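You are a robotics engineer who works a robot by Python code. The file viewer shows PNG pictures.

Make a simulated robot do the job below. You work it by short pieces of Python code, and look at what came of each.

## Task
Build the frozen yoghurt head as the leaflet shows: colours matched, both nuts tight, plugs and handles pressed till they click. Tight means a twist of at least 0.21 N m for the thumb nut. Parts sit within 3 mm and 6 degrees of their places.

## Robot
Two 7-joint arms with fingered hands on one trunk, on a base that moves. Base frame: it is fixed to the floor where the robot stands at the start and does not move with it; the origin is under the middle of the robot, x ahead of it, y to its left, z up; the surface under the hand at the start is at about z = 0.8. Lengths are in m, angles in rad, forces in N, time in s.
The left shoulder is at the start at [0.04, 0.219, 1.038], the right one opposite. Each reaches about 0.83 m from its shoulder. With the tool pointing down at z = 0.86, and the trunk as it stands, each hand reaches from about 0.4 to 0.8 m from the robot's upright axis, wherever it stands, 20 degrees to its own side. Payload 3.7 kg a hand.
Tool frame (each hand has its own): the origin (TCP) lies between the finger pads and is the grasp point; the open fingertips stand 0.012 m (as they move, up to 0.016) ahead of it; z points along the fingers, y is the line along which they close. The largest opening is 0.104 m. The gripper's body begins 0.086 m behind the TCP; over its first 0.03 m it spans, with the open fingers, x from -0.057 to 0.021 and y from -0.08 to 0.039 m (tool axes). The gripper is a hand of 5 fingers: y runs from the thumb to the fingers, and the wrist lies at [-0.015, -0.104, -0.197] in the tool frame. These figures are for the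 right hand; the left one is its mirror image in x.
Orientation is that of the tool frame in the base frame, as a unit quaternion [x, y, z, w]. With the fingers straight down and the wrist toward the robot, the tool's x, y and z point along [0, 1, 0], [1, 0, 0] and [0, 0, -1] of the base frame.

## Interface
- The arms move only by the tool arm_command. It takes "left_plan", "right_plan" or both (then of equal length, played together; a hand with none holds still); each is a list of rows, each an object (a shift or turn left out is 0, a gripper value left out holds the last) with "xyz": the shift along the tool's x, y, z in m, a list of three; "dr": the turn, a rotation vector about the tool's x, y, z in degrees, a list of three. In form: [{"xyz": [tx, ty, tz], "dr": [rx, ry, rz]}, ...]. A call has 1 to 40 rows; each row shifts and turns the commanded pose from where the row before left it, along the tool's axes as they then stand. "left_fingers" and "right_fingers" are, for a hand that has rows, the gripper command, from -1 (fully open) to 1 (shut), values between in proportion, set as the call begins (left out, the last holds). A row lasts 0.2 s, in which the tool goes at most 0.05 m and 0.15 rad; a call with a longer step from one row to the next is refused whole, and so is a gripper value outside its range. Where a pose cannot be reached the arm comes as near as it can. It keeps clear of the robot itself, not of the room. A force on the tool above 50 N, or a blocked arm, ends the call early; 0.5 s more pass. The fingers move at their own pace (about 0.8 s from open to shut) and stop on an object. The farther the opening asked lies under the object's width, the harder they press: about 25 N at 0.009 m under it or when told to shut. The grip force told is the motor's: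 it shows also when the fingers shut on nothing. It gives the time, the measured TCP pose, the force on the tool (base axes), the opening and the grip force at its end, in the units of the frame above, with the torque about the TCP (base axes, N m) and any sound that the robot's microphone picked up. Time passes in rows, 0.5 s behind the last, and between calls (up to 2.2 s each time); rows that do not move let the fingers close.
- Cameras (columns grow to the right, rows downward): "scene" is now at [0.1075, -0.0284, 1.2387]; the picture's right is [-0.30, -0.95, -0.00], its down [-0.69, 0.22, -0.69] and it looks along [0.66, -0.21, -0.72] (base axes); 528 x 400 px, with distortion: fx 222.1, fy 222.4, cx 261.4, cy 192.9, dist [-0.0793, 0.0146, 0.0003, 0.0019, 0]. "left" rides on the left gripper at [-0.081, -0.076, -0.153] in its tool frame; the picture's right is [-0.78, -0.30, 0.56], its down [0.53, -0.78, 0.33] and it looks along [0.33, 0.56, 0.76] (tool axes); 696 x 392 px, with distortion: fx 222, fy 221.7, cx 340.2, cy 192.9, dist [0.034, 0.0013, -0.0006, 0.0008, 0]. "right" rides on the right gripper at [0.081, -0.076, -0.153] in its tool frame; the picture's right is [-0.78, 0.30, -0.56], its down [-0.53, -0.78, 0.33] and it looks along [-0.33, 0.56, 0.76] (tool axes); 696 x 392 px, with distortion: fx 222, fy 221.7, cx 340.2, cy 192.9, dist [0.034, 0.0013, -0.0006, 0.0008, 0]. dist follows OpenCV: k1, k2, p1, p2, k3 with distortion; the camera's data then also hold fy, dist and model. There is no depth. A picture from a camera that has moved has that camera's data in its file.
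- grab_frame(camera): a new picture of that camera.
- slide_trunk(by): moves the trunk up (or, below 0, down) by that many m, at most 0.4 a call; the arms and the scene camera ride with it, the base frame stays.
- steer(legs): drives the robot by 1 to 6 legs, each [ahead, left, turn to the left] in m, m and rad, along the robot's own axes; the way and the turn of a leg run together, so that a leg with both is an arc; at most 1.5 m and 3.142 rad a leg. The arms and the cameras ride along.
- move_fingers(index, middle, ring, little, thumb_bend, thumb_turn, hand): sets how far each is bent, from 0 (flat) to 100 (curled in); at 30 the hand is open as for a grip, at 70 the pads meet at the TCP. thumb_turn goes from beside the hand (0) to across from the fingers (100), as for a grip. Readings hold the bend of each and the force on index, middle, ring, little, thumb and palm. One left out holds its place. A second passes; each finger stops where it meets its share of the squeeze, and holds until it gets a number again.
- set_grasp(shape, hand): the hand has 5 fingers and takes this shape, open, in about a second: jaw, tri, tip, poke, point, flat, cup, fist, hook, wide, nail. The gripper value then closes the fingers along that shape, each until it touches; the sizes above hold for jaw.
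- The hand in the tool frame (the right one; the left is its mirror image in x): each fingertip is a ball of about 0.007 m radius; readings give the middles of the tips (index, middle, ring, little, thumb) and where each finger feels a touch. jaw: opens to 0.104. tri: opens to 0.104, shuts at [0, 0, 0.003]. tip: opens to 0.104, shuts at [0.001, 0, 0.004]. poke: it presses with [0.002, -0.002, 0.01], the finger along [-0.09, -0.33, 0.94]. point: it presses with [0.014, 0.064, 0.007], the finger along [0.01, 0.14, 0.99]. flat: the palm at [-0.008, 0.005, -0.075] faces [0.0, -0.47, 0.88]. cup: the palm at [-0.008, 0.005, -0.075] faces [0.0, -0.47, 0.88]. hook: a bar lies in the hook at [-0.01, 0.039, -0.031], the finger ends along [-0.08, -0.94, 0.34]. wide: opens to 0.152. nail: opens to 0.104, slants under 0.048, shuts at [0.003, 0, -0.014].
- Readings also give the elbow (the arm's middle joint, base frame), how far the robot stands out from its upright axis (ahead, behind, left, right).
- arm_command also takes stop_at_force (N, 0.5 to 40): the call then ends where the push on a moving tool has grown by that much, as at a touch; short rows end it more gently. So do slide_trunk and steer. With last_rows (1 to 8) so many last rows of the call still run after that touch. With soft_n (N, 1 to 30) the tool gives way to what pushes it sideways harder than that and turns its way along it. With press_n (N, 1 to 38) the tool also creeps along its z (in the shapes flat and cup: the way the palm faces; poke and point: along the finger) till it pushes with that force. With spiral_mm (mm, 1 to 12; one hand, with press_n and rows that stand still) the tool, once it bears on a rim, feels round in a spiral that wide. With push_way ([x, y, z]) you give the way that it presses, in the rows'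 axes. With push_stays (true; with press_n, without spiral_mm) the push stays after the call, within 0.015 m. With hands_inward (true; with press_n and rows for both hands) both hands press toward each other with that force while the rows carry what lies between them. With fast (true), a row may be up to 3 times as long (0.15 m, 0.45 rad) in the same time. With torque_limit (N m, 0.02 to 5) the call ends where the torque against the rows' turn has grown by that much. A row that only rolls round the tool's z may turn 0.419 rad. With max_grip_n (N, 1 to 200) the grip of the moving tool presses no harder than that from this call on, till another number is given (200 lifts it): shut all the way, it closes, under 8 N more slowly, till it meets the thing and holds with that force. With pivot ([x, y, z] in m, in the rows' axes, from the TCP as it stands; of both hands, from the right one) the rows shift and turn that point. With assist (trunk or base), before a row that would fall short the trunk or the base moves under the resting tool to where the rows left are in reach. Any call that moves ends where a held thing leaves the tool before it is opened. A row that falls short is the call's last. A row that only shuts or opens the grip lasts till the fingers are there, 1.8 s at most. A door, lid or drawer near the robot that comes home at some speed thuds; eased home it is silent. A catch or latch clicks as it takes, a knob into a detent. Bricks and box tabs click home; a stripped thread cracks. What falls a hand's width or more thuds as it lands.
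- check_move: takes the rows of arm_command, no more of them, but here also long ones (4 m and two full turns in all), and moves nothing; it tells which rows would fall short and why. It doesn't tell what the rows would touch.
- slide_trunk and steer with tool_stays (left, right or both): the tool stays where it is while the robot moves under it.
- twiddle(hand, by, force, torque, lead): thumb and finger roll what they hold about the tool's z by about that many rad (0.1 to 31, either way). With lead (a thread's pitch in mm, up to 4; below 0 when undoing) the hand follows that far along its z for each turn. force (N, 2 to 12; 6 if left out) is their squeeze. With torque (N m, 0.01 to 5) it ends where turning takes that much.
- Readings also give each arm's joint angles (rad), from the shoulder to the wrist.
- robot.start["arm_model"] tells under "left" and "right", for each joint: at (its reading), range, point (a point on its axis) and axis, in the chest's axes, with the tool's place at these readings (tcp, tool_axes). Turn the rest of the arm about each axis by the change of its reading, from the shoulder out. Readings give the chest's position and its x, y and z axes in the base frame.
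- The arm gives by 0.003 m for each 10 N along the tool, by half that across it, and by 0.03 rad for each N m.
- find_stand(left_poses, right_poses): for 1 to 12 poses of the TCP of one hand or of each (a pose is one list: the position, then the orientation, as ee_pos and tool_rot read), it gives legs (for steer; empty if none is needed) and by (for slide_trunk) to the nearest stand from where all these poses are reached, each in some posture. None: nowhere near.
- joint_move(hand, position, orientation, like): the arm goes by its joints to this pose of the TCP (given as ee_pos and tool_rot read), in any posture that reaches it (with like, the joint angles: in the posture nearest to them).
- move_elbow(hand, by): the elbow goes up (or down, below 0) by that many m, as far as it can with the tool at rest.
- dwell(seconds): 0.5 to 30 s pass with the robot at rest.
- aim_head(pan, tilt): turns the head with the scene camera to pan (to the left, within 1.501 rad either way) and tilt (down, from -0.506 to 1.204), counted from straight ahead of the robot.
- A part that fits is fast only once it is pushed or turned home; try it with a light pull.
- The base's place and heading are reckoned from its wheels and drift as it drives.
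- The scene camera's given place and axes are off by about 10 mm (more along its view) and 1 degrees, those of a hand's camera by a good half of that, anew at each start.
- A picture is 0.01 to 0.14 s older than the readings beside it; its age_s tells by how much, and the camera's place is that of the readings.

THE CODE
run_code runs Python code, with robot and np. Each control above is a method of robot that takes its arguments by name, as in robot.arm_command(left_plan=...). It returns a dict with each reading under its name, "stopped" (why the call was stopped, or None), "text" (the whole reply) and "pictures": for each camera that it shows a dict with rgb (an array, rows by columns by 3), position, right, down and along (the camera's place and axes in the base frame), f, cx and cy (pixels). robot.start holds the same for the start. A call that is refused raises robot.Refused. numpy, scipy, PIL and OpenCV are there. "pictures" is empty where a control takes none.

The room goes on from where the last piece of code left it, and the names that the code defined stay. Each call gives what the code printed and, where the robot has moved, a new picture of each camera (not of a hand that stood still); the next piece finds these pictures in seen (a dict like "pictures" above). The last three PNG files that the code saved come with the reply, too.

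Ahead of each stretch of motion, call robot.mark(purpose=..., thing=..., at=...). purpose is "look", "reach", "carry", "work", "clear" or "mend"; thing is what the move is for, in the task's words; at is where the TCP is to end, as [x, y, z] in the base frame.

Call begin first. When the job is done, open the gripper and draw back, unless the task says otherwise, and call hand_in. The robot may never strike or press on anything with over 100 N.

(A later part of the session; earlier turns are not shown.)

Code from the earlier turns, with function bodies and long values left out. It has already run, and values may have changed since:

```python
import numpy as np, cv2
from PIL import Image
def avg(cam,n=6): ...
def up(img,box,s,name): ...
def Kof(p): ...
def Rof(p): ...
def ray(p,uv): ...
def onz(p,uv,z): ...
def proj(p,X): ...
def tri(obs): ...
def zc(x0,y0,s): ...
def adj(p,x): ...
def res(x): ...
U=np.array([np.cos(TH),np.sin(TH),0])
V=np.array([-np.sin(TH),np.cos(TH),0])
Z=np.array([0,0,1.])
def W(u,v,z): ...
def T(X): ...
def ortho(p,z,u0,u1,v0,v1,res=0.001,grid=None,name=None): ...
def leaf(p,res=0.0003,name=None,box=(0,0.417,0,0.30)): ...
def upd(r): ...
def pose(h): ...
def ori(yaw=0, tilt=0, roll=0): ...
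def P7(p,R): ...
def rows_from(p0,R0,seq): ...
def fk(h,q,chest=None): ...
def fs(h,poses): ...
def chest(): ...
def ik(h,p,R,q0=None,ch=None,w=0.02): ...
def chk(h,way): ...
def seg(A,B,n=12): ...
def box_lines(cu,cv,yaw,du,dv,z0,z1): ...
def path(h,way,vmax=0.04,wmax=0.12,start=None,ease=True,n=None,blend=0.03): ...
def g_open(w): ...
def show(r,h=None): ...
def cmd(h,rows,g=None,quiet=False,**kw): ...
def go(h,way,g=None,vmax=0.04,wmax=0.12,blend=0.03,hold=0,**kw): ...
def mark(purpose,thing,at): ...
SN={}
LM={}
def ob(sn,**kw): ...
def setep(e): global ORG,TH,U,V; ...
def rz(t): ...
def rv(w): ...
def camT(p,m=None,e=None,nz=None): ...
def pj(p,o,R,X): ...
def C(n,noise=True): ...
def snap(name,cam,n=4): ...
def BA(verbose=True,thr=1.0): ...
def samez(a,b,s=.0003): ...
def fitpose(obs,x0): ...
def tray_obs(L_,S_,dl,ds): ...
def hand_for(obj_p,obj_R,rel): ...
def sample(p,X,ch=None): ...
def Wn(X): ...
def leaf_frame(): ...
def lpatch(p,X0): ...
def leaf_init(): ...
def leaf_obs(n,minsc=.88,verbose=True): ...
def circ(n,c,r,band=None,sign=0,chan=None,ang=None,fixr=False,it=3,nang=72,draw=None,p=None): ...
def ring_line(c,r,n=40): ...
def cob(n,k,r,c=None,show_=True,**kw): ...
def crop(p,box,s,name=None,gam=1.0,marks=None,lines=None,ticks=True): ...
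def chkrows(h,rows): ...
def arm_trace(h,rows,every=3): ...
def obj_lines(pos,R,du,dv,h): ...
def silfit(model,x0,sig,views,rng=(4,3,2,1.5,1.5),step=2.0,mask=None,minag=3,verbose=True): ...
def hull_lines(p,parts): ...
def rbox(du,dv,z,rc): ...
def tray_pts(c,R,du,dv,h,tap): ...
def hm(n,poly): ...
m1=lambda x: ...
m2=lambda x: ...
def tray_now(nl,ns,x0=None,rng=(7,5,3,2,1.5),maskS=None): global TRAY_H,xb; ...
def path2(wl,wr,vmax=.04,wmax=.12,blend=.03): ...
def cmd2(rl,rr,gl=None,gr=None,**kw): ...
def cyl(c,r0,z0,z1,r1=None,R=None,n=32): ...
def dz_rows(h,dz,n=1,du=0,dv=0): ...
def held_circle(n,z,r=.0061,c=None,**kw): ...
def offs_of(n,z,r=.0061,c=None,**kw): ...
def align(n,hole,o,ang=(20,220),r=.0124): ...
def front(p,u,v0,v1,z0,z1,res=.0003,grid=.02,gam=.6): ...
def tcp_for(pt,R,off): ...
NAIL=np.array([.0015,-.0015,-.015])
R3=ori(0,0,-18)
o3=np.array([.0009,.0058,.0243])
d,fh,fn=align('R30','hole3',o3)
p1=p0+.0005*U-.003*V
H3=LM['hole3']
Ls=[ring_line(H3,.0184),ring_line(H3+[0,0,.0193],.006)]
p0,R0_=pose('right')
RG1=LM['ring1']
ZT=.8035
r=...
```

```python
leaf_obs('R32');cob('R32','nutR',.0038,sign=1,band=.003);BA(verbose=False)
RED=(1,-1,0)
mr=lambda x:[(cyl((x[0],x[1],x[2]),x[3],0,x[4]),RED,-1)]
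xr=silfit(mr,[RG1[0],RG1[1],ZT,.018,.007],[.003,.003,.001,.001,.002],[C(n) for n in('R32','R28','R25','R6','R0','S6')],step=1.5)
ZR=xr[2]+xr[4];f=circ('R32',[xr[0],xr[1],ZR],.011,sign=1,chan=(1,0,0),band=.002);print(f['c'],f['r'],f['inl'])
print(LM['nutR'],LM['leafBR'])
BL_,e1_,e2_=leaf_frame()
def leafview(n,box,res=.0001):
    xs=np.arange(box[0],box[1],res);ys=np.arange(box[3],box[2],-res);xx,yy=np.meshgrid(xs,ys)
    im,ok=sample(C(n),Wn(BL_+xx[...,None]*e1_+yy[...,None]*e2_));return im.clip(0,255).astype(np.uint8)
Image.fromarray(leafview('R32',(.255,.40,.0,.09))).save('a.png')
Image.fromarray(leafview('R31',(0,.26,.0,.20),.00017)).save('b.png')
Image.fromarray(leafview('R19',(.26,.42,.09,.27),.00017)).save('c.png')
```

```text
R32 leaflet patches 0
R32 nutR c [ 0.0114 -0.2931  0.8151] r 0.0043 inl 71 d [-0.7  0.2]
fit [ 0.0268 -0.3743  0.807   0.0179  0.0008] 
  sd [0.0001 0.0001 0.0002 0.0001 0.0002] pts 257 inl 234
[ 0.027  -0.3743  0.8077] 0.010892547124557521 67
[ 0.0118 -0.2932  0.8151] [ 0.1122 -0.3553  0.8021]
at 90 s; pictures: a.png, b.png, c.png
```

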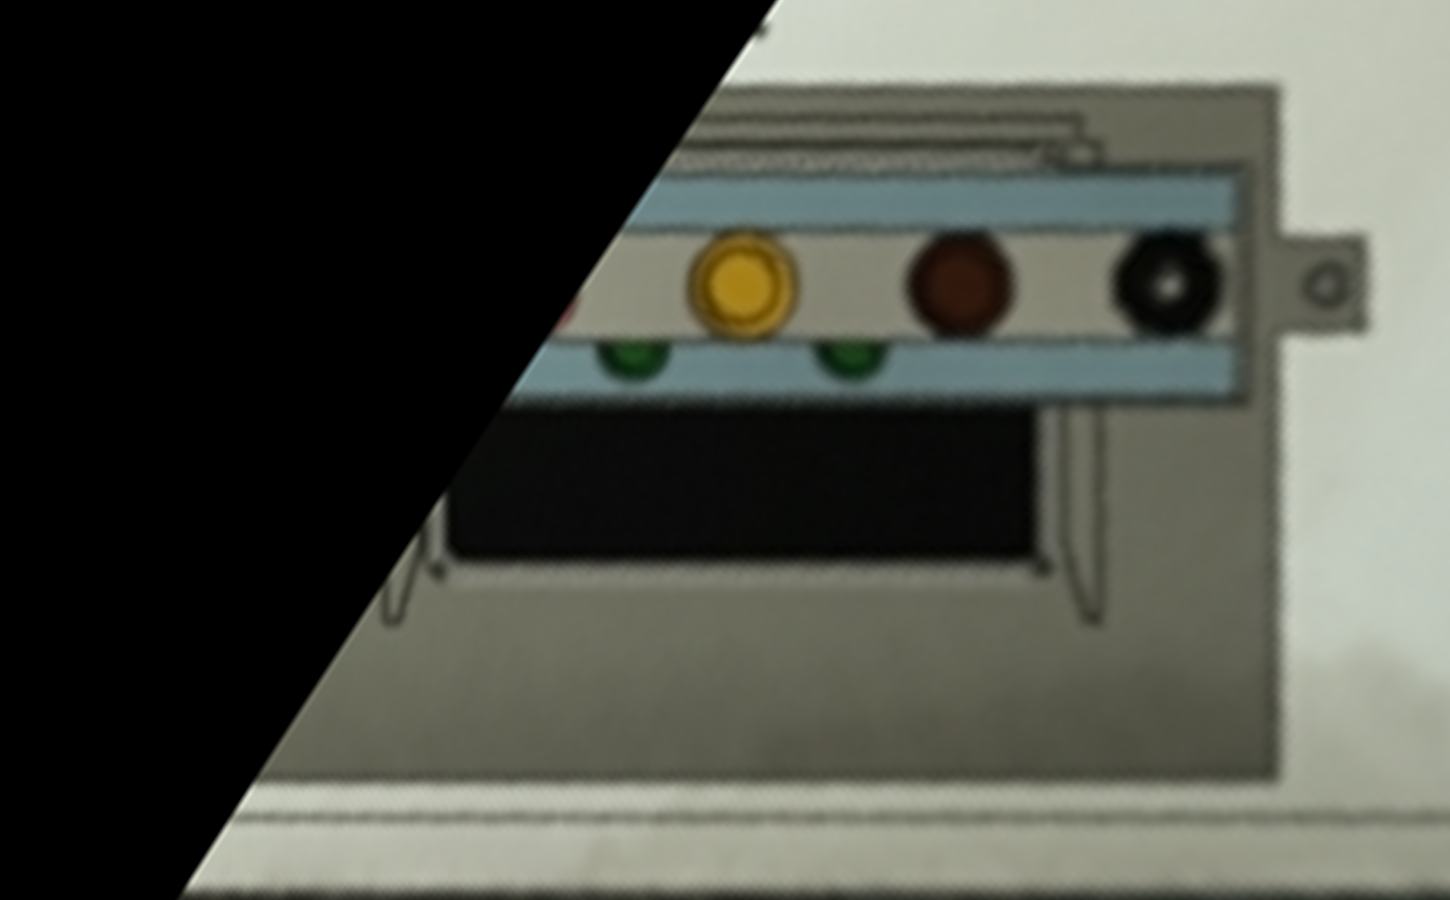

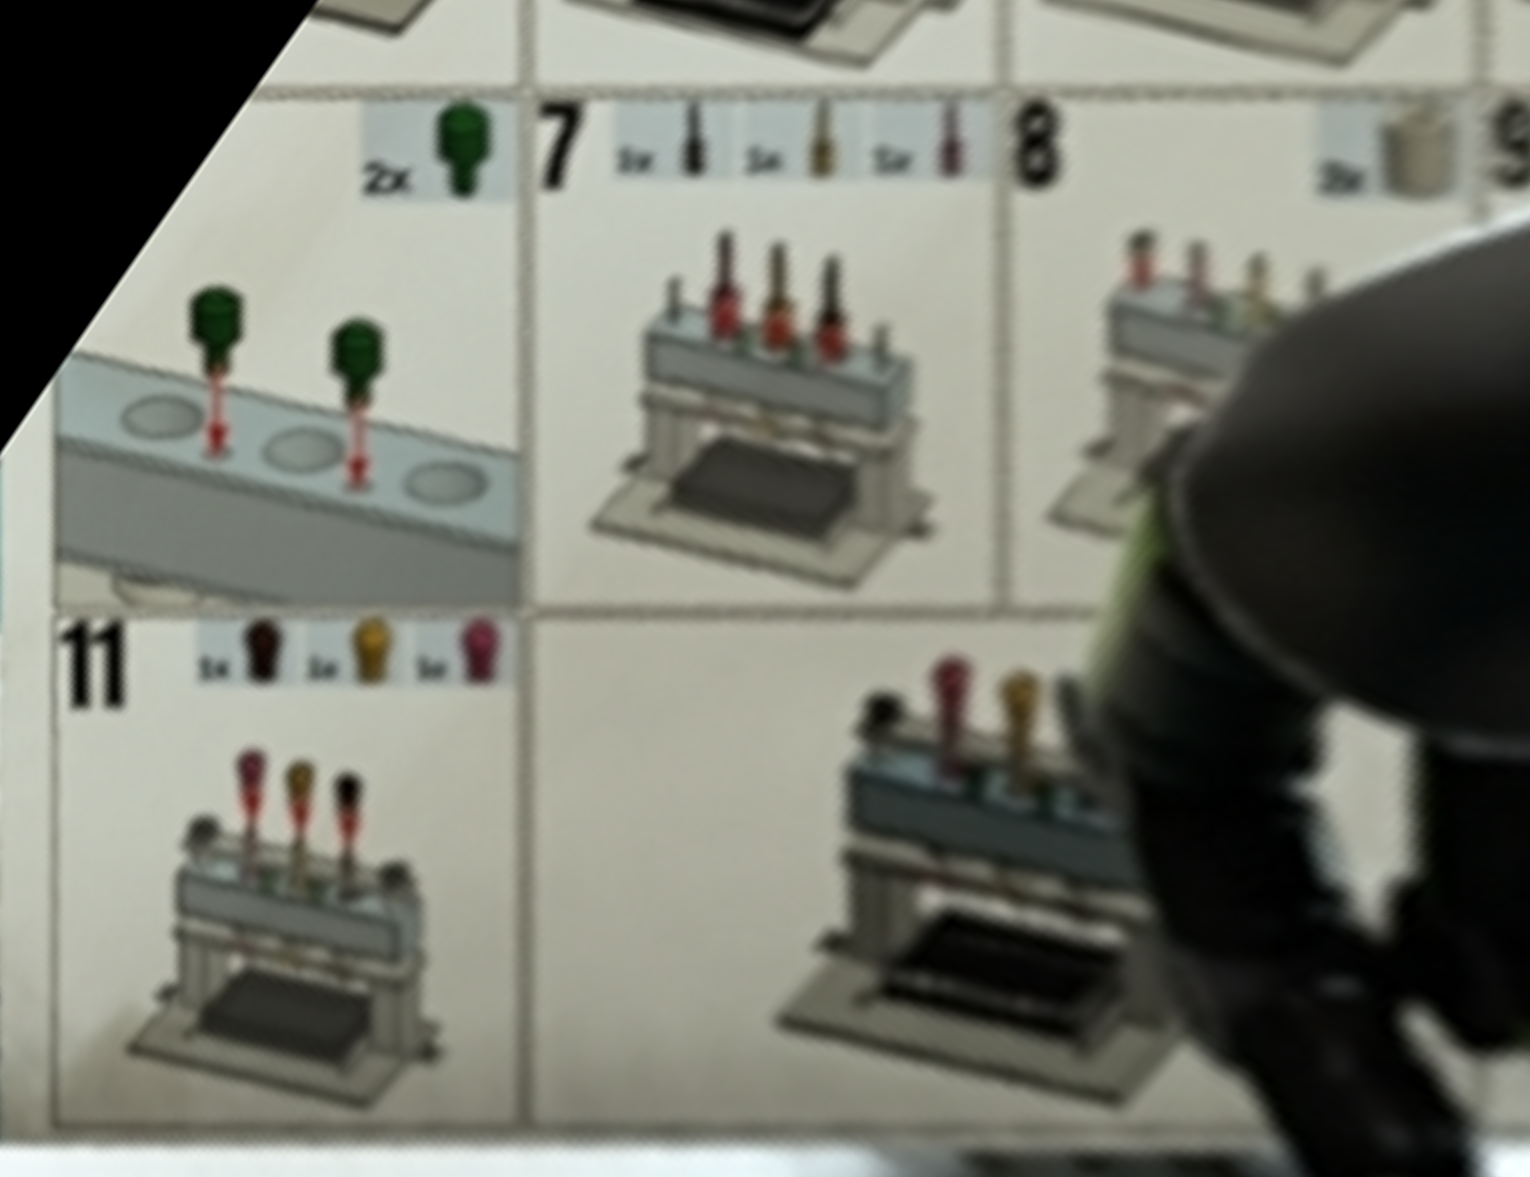

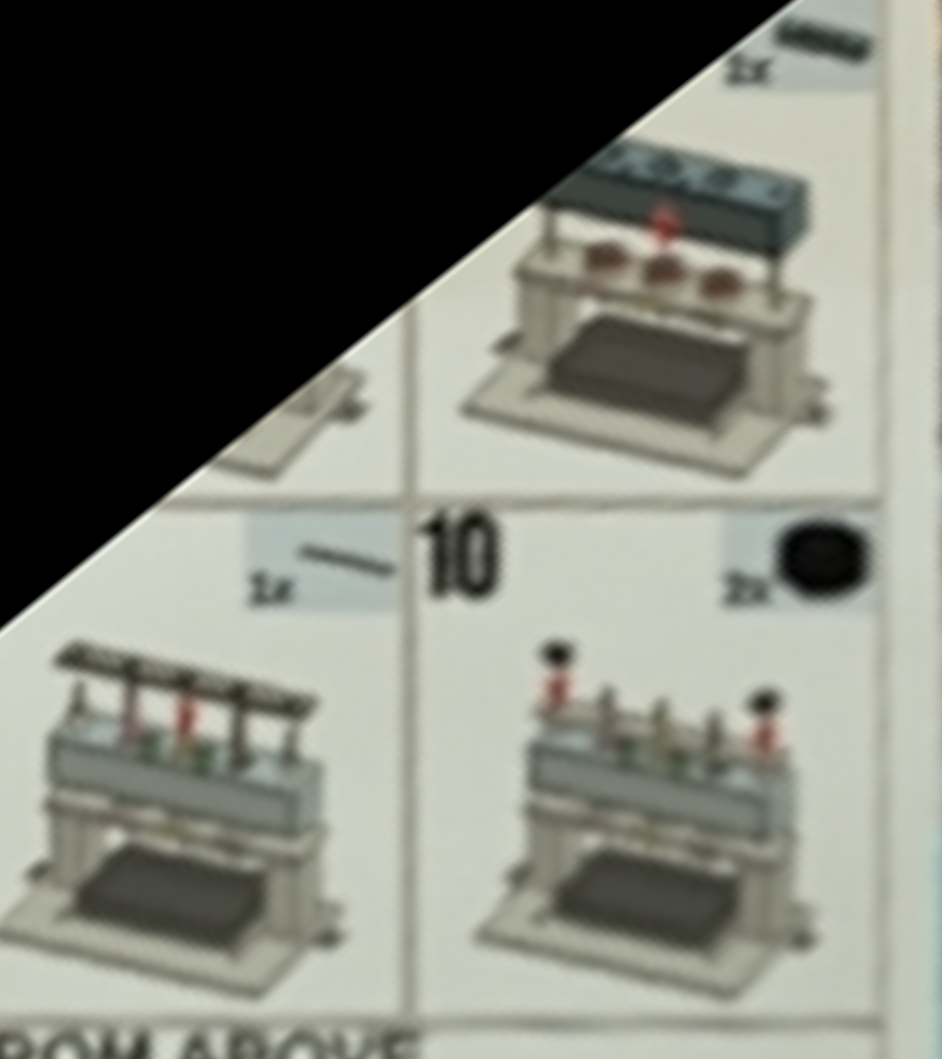

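```python
ZT=.802
def nail_pick(h,c,R,tag,zt=ZT,grip=6,lift=.03,off=NAIL):
    o_=off*np.array([1 if h=='right' else -1,1,1])
    G=tcp_for((c[0],c[1],zt+.0085),R,o_)
    r=go(h,[(G+Z*.010,R),(G-Z*.004,R)],vmax=.007,blend=.003,stop_at_force=2.5)
    snap(tag+'a',h)
    if T(pose(h)[0])[2]>T(G)[2]+.0035: print('stopped high');return r
    r=cmd(h,[{}]*2,g=1,max_grip_n=grip,press_n=2);print(r[h+'_fingertips'][0],r[h+'_fingertips'][4])
    snap(tag+'b',h);return r
r=nail_pick('right',(.0269,-.3743),R3,'R33')
crop(C('R33a'),(310,180,410,300),8,'a.png',.8)
if 'R33b' in SN: crop(C('R33b'),(310,180,410,300),8,'b.png',.8)
```

```text
right T [ 0.0289 -0.3787  0.7945] F [-1.4, -0.8, 1.2] M [-0.02, -0.04, -0.01] w 0.0459 gf 0.0 ff [1.2, 0.1, 0.0, 0.0, 0.0, 0.1]
stopped: stopped in row 6 (right hand): the force on the tool changed by as much as was asked; the commanded pose now lies on the row's line, as far along as the tool got | time: 92.1 | right joints allow a turn about the tool's z of: [5.411, -0.524] | stopped in row 6 (right hand): the force on the tool changed by as much as was asked; the commanded pose now lies on the row's line, as far along as the tool got
right T [ 0.0279 -0.3803  0.796 ] F [-0.3, -0.8, 2.7] M [0.02, 0.0, -0.01] w 0.0302 gf 6.4 ff [7.0, 0.0, 0.0, 0.0, 5.9, 0.0]
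stopped: None | time: 94.2 | right joints allow a turn about the tool's z of: [5.411, -0.524]
[0.0015, 0.0221, -0.0138] [0.002, -0.0242, -0.0154]
a.png origin 310 180 scale 8
b.png origin 310 180 scale 8
at 94 s; pictures: scene, right, a.png, b.png
```

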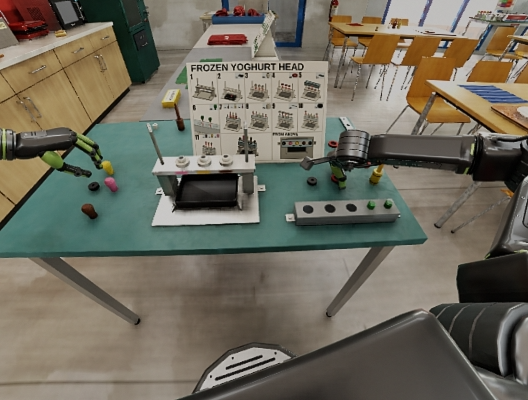

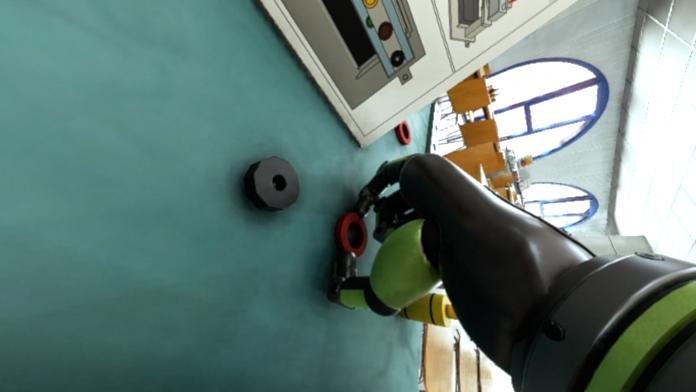

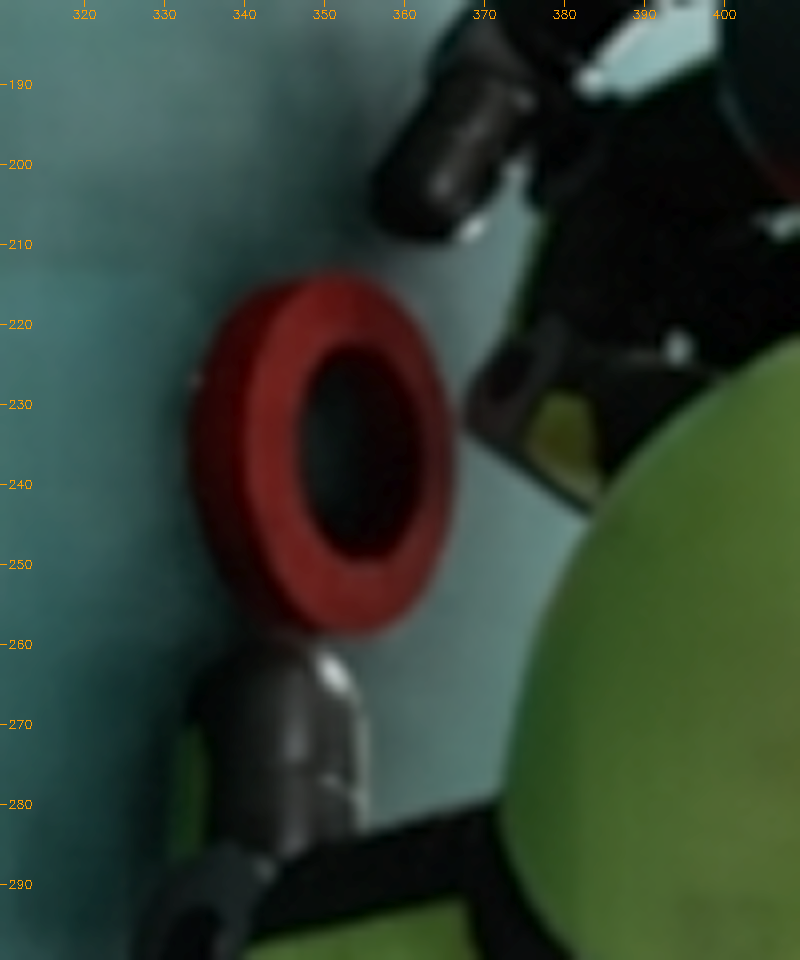

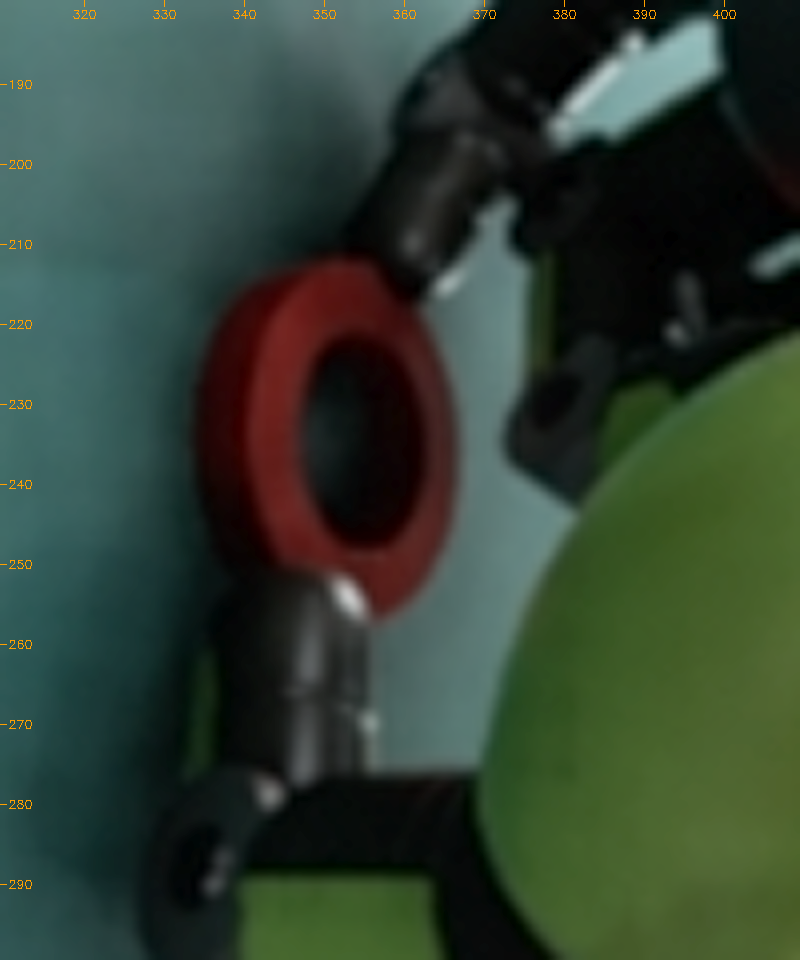

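```python
def ring_off(n,dz,o=None,h='right'):
    t=T(np.array(SN[n]['st'][h+'_ee_pos']));o=np.r_[o[:2],dz]
    f=circ(n,t+o,.011,sign=1,chan=(1,0,0),band=.003);return f['c']-t,f
p0,R0_=pose('right');dzr=.8077-T(p0)[2];orr,f=ring_off('R33b',dzr,np.array([-.001,.006]));print(orr,f['inl'],f['uv'])
H3=LM['hole3'];mark('carry','seal ring',W(H3[0]-orr[0],H3[1]-orr[1],.9025))
r=go('right',[(p0+Z*.024,R3)],vmax=.008)
snap('R34','right');o2,f=ring_off('R34',dzr,orr);print(o2,f['inl'],f['uv'])
if np.linalg.norm(o2-orr)<.003 and r['right_finger forces'][0]>2:
    r=go('right',[(W(.0,-.36,.885),R3),(W(-.095,-.22,.915),R3),(W(-.09,-.055,.928),R3),(W(H3[0]-o2[0],H3[1]-o2[1],.925),R3)],blend=.035,vmax=.035)
    snap('R35','right');snap('L35','left')
    crop(C('R35'),(300,180,400,300),8,'a.png',.8);crop(C('L35'),(370,25,445,105),12,'c.png',.9,lines=[Wn(seg(H3,H3+[0,0,.05]))]);
```

```text
[-0.0005  0.0059  0.0117] 62 [355.1504 234.4844]
right T [ 0.0283 -0.3793  0.8183] F [0.2, 0.0, 0.2] M [-0.04, -0.02, 0.02] w 0.0297 gf 3.2 ff [3.9, 0.0, 0.0, 0.0, 4.0, 0.0]
stopped: None | time: 95.5 | right joints allow a turn about the tool's z of: [5.411, -0.524]
[-0.001   0.0056  0.0117] 48 [355.1405 234.7569]
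right T [-0.0023 -0.0568  0.924 ] F [-0.7, 0.0, -0.6] M [-0.01, 0.0, 0.01] w 0.0306 gf 3.3 ff [3.7, 0.0, 0.0, 0.1, 3.7, 0.0]
stopped: None | time: 99.9 | right joints allow a turn about the tool's z of: [1.396, -1.047]
a.png origin 300 180 scale 8
c.png origin 370 25 scale 12
at 100 s; pictures: scene, right, a.png, c.png
```

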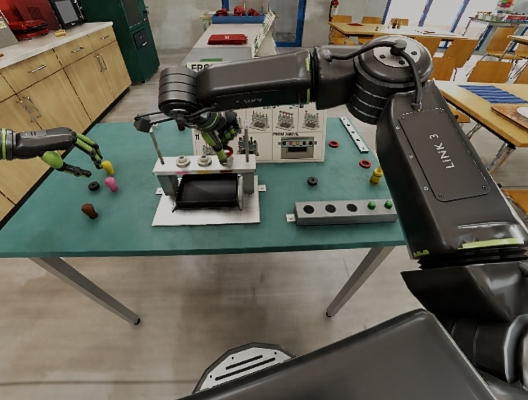

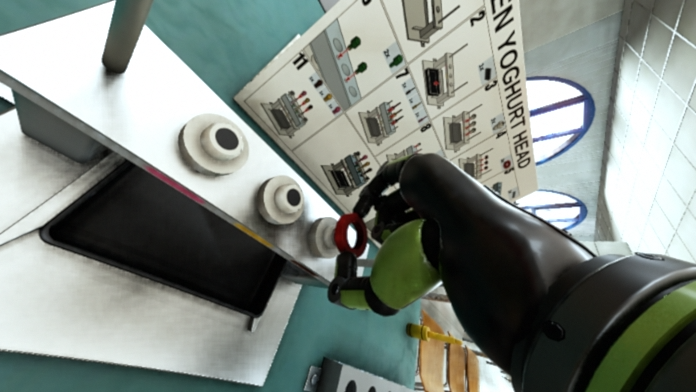

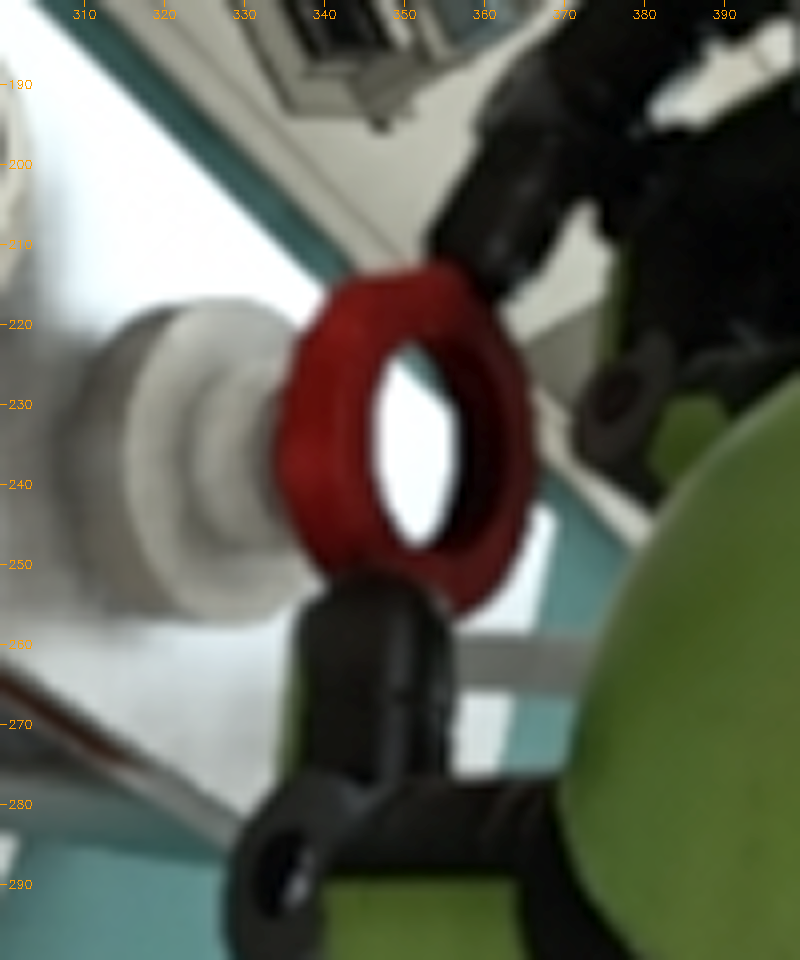

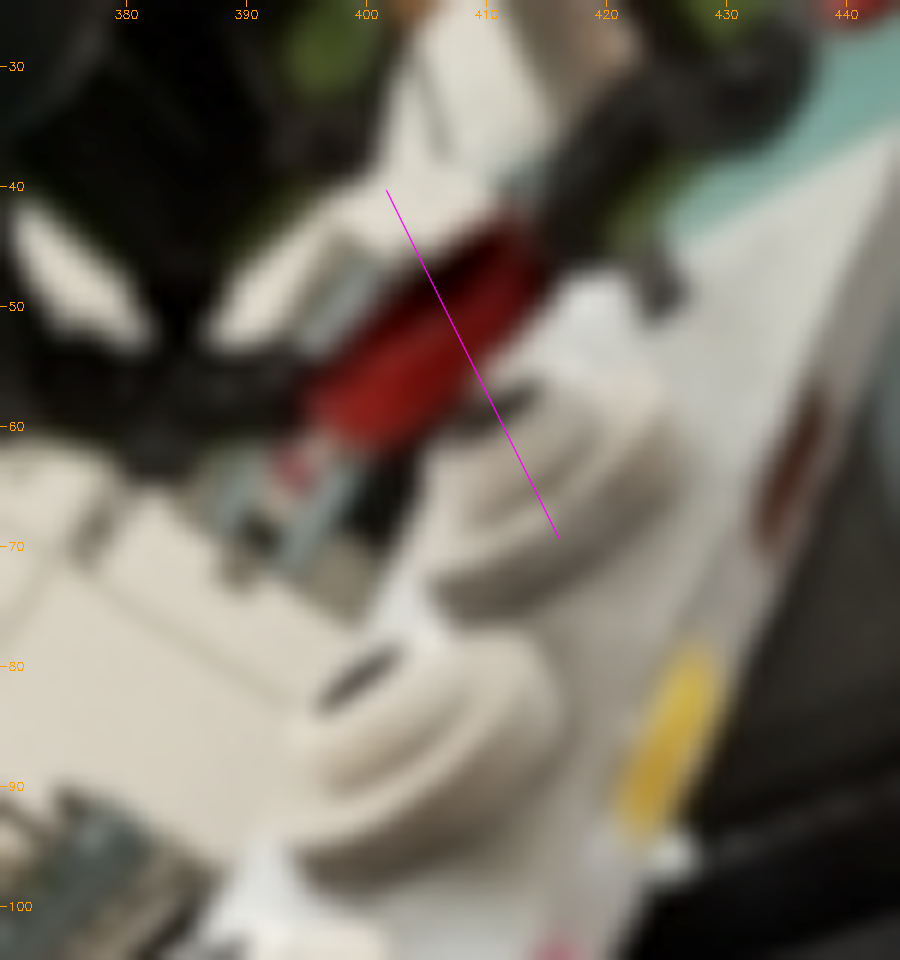

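```python
for i in(1,2,3): LM['top%d'%i]=LM['hole%d'%i]+[0,0,.0193]
for n in('R23','R24','R30','R31','R35'):
    for k in('top1','top2'):
        if k=='top2' and n in('R23','R24'): continue
        cob(n,k,.006,sign=1,band=.003,show_=n=='R35')
for n in('S32','L32'):
    for k in('top1','top2','top3'): cob(n,k,.0055,sign=1,band=.003,show_=False)
cob('R31','top3',.006,sign=1,band=.003)
for n in('R30','R31','R35','L32','S32'): leaf_obs(n,verbose=False)
samez('top1','top2');samez('top2','top3')
BA(verbose=False);print([LM['top%d'%i] for i in(1,2,3)],LM['hole3'])
ff=circ('R35',LM['top3']-[0,0,.011],.0184,sign=-1,band=.002,ang=(60,200),fixr=True);print(ff['c'],ff['inl'])
t=T(pose('right')[0]);rc=T(onz(C('R35'),(354.8,235),t[2]+dzr));print('ring',rc,'kin',t+o2)
crop(C('R35'),(300,200,380,270),12,'a.png',.8,lines=[ring_line(ff['c'],.0184),ring_line(rc,.011),ring_line(rc,.018),ring_line(rc-[0,0,.0062],.018)]);
```

```text
R35 top1 c [-0.0063  0.0588  0.9183] r 0.0063 inl 72 d [-1.6  2.2]
R35 top2 c [-0.006   0.0039  0.9184] r 0.0062 inl 71 d [-1.4  2.2]
R31 top3 c [-0.0047 -0.0535  0.9185] r 0.0085 inl 38 d [-0.3 -0.3]
[array([-0.0054,  0.0572,  0.9176]), array([-0.005 ,  0.0021,  0.9176]), array([-0.0039, -0.0547,  0.9176])] [-0.0042 -0.0535  0.8989]
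[-0.0037 -0.0558  0.9066] 61
ring [-0.0046 -0.0531  0.9357] kin [-0.0033 -0.0512  0.9357]
a.png origin 300 200 scale 12
at 100 s; pictures: a.png
```

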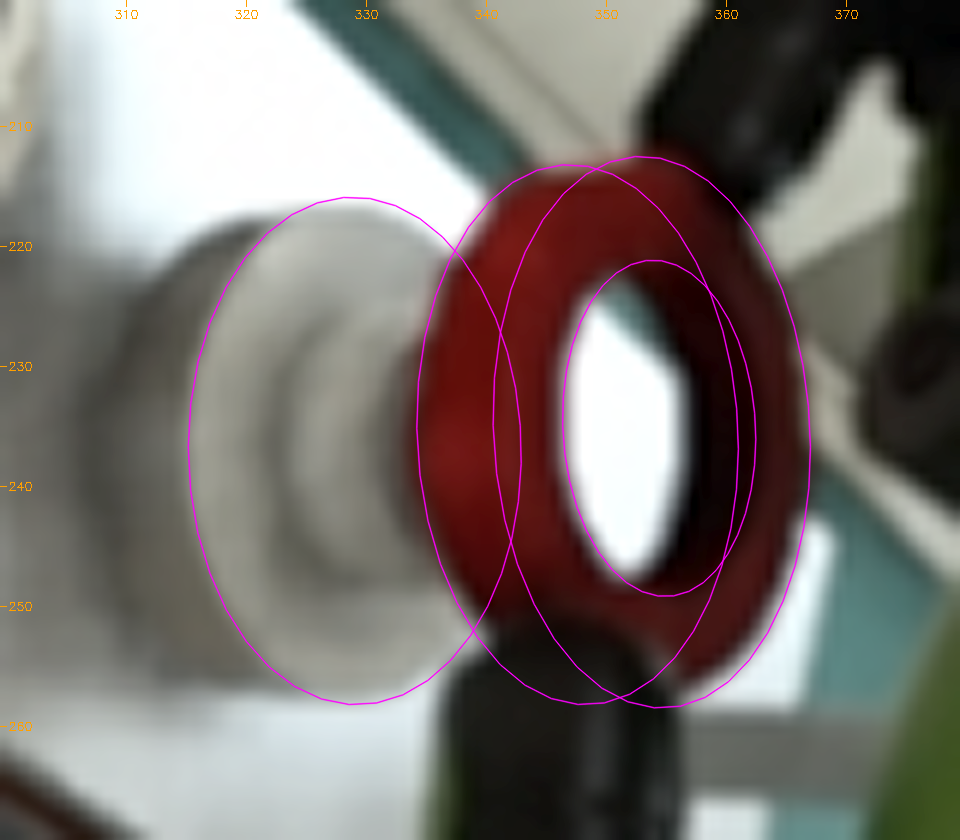

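```python
p0,R0_=pose('right');p1=p0+.0005*U-.0016*V
r=go('right',[(p1-Z*.007,R0_),(p1-Z*.0245,R0_)],vmax=.005,blend=.002,stop_at_force=2.5)
snap('R36','right');snap('L36','left')
crop(C('R36'),(300,180,400,300),8,'a.png',.8);crop(C('L36'),(370,25,445,105),12,'c.png',.9);
```

```text
right T [-0.0021 -0.0603  0.9077] F [0.4, 1.4, 0.6] M [0.01, 0.01, -0.01] w 0.0302 gf 3.4 ff [3.2, 0.1, 0.0, 0.0, 3.2, 0.0]
stopped: stopped in row 6 (right hand): the force on the tool changed by as much as was asked; the commanded pose now lies on the row's line, as far along as the tool got | time: 101.5 | right joints allow a turn about the tool's z of: [1.396, -1.047] | stopped in row 6 (right hand): the force on the tool changed by as much as was asked; the commanded pose now lies on the row's line, as far along as the tool got
a.png origin 300 180 scale 8
c.png origin 370 25 scale 12
at 102 s; pictures: scene, right, a.png, c.png
```

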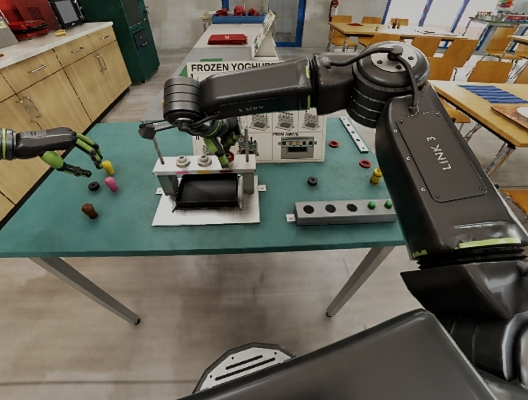

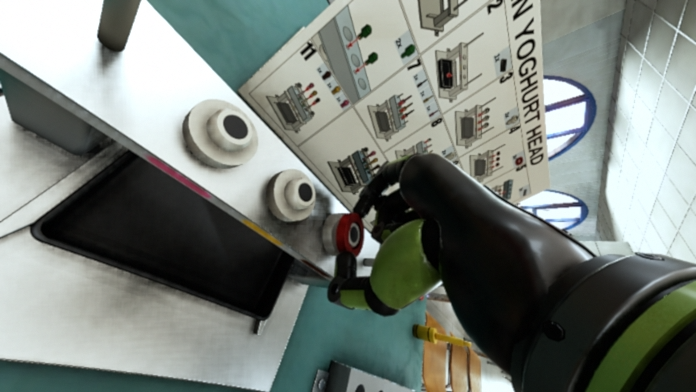

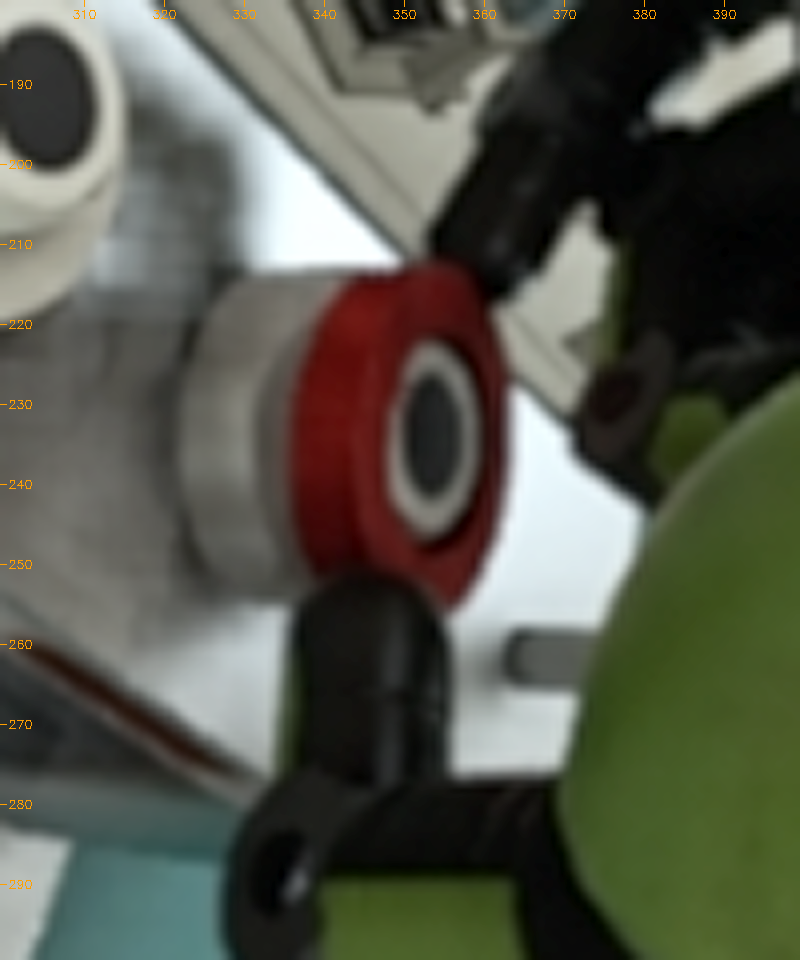

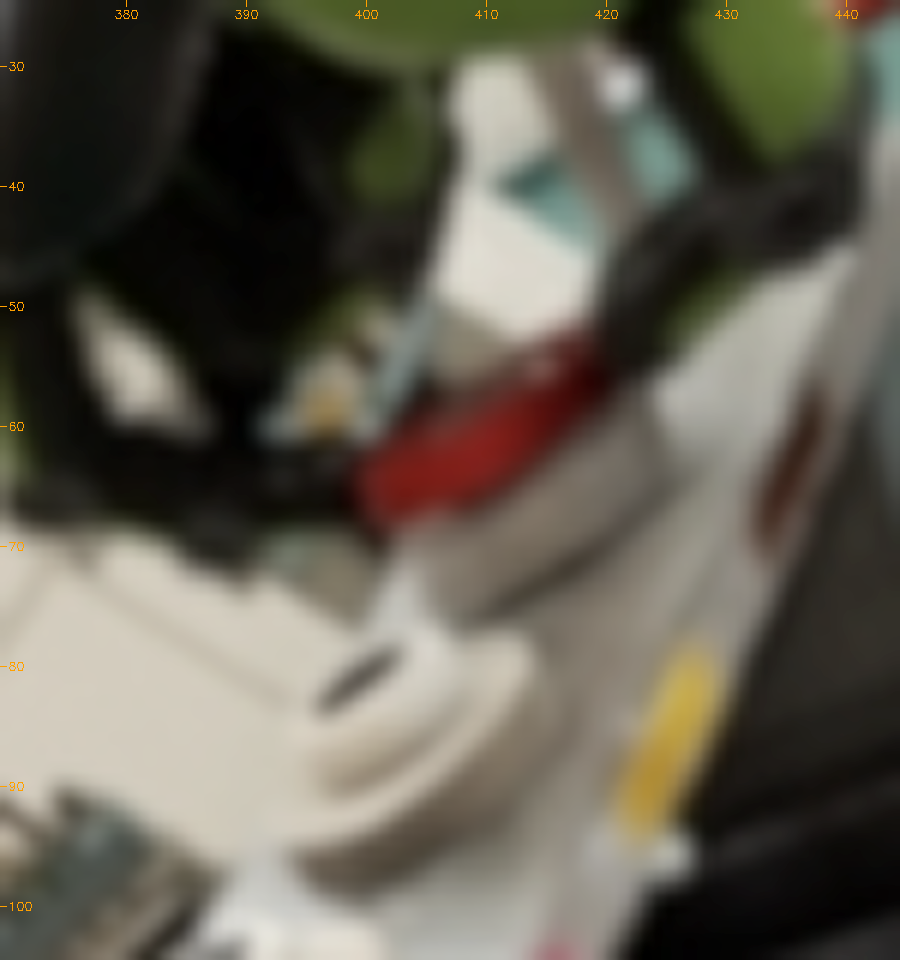

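```python
p0,R0_=pose('right');p1=p0+.002*V-.0005*U
r=go('right',[(p1,R0_),(p1-Z*.007,R0_)],vmax=.0025,blend=.001,stop_at_force=3)
snap('R37','right');snap('L37','left')
crop(C('R37'),(300,180,400,300),8,'a.png',.8);crop(C('L37'),(370,25,445,105),12,'c.png',.9);
```

```text
right T [-0.0019 -0.0587  0.9048] F [-1.4, 1.6, 0.4] M [0.0, -0.03, -0.01] w 0.0304 gf 3.4 ff [4.4, 0.1, 0.1, 0.0, 5.3, 0.0]
stopped: stopped in row 5 (right hand): the force on the tool changed by as much as was asked; the commanded pose now lies on the row's line, as far along as the tool got | time: 103.2 | right joints allow a turn about the tool's z of: [1.396, -1.047] | stopped in row 5 (right hand): the force on the tool changed by as much as was asked; the commanded pose now lies on the row's line, as far along as the tool got
a.png origin 300 180 scale 8
c.png origin 370 25 scale 12
at 103 s; pictures: scene, right, a.png, c.png
```

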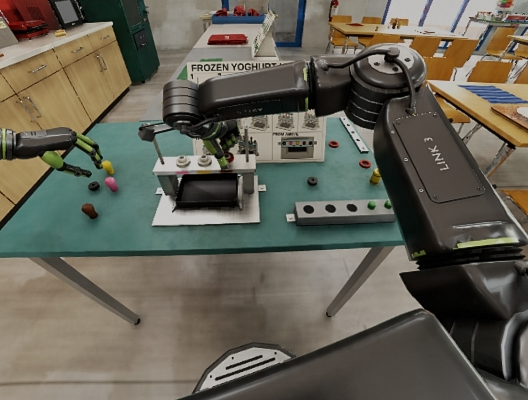

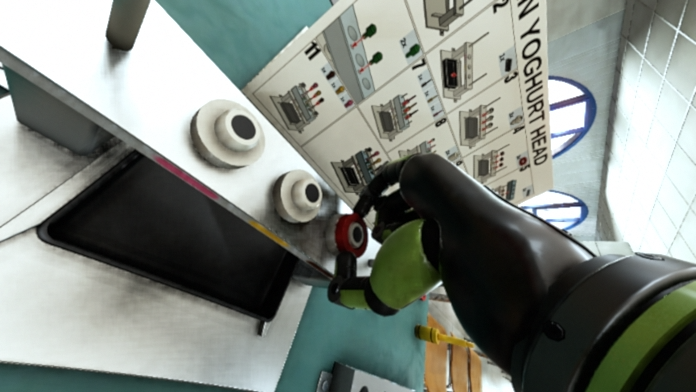

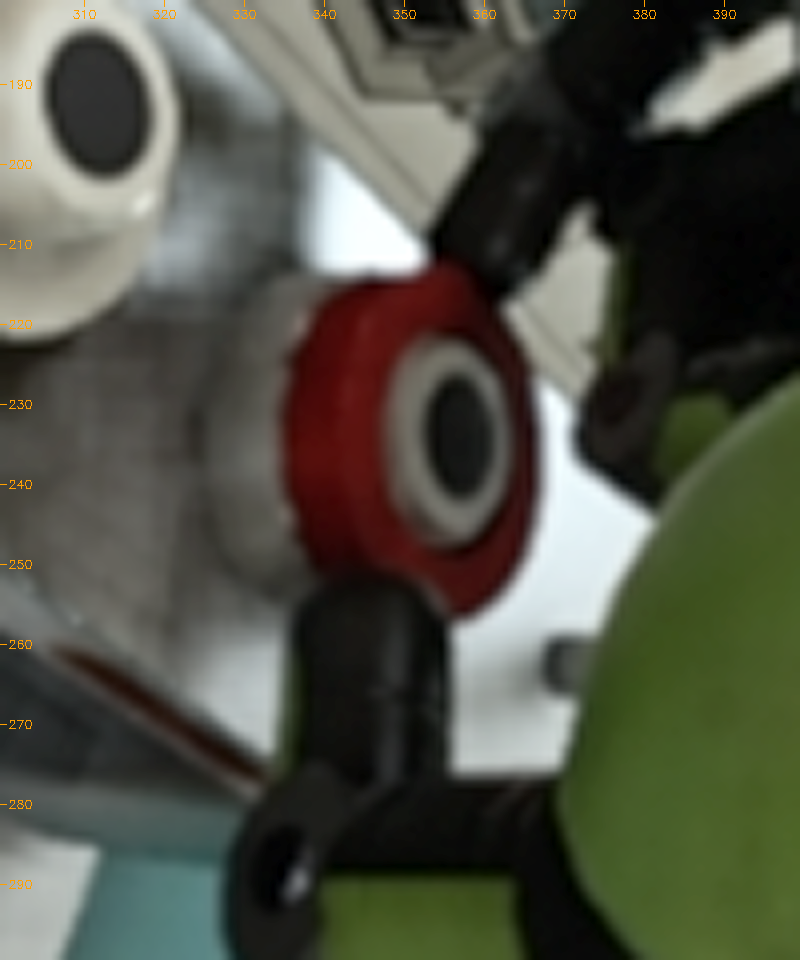

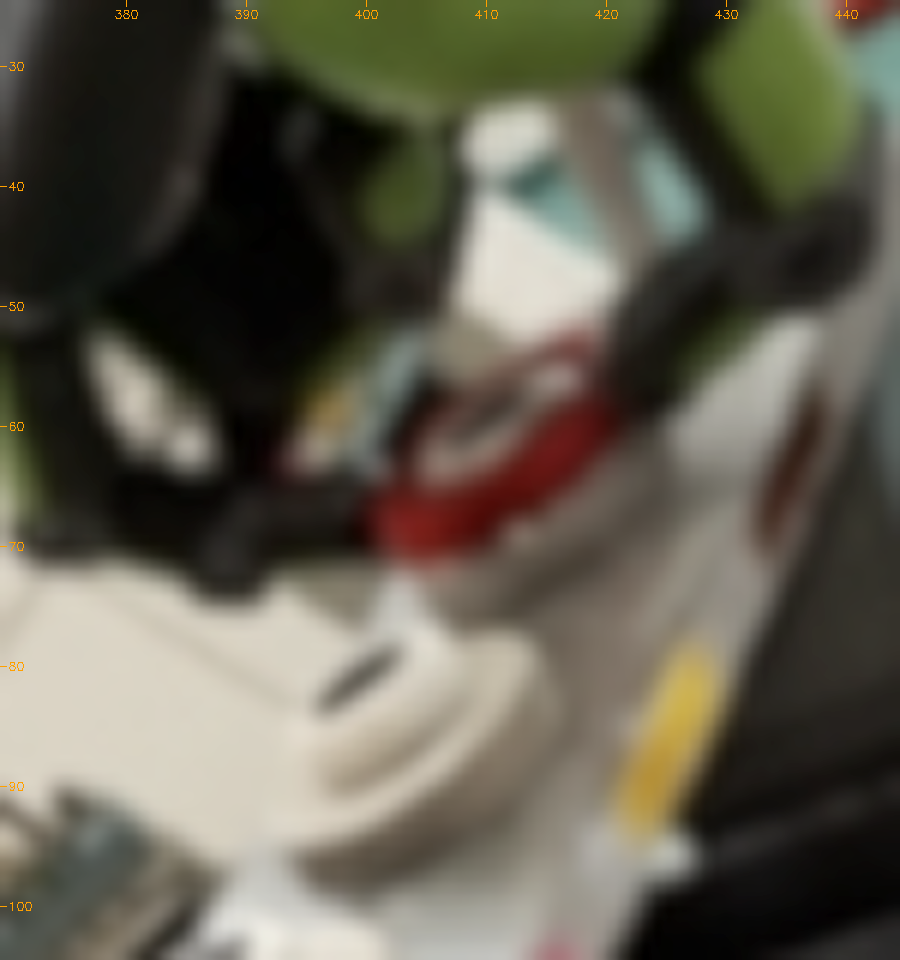

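```python
p0,R0_=pose('right');mark('clear','seal ring',p0+Z*.035)
r=cmd('right',[{}],g=g_open(.046))
snap('R38','right');snap('L38','left')
T3=LM['top3'];Ls=[ring_line(T3-[0,0,.0105],.018),ring_line(T3-[0,0,.0043],.018)]
crop(C('R38'),(300,180,400,300),8,'a.png',.8,lines=Ls);crop(C('L38'),(370,25,445,105),12,'c.png',.9,lines=Ls);
```

```text
right T [-0.0017 -0.0587  0.9044] F [0.6, -0.2, 0.2] M [0.0, -0.02, 0.01] w 0.0445 gf 0.1 ff [0.0, 0.1, 0.0, 0.0, 0.0, 0.0]
stopped: None | time: 104.5 | right joints allow a turn about the tool's z of: [1.396, -1.047]
a.png origin 300 180 scale 8
c.png origin 370 25 scale 12
at 105 s; pictures: scene, right, a.png, c.png
```

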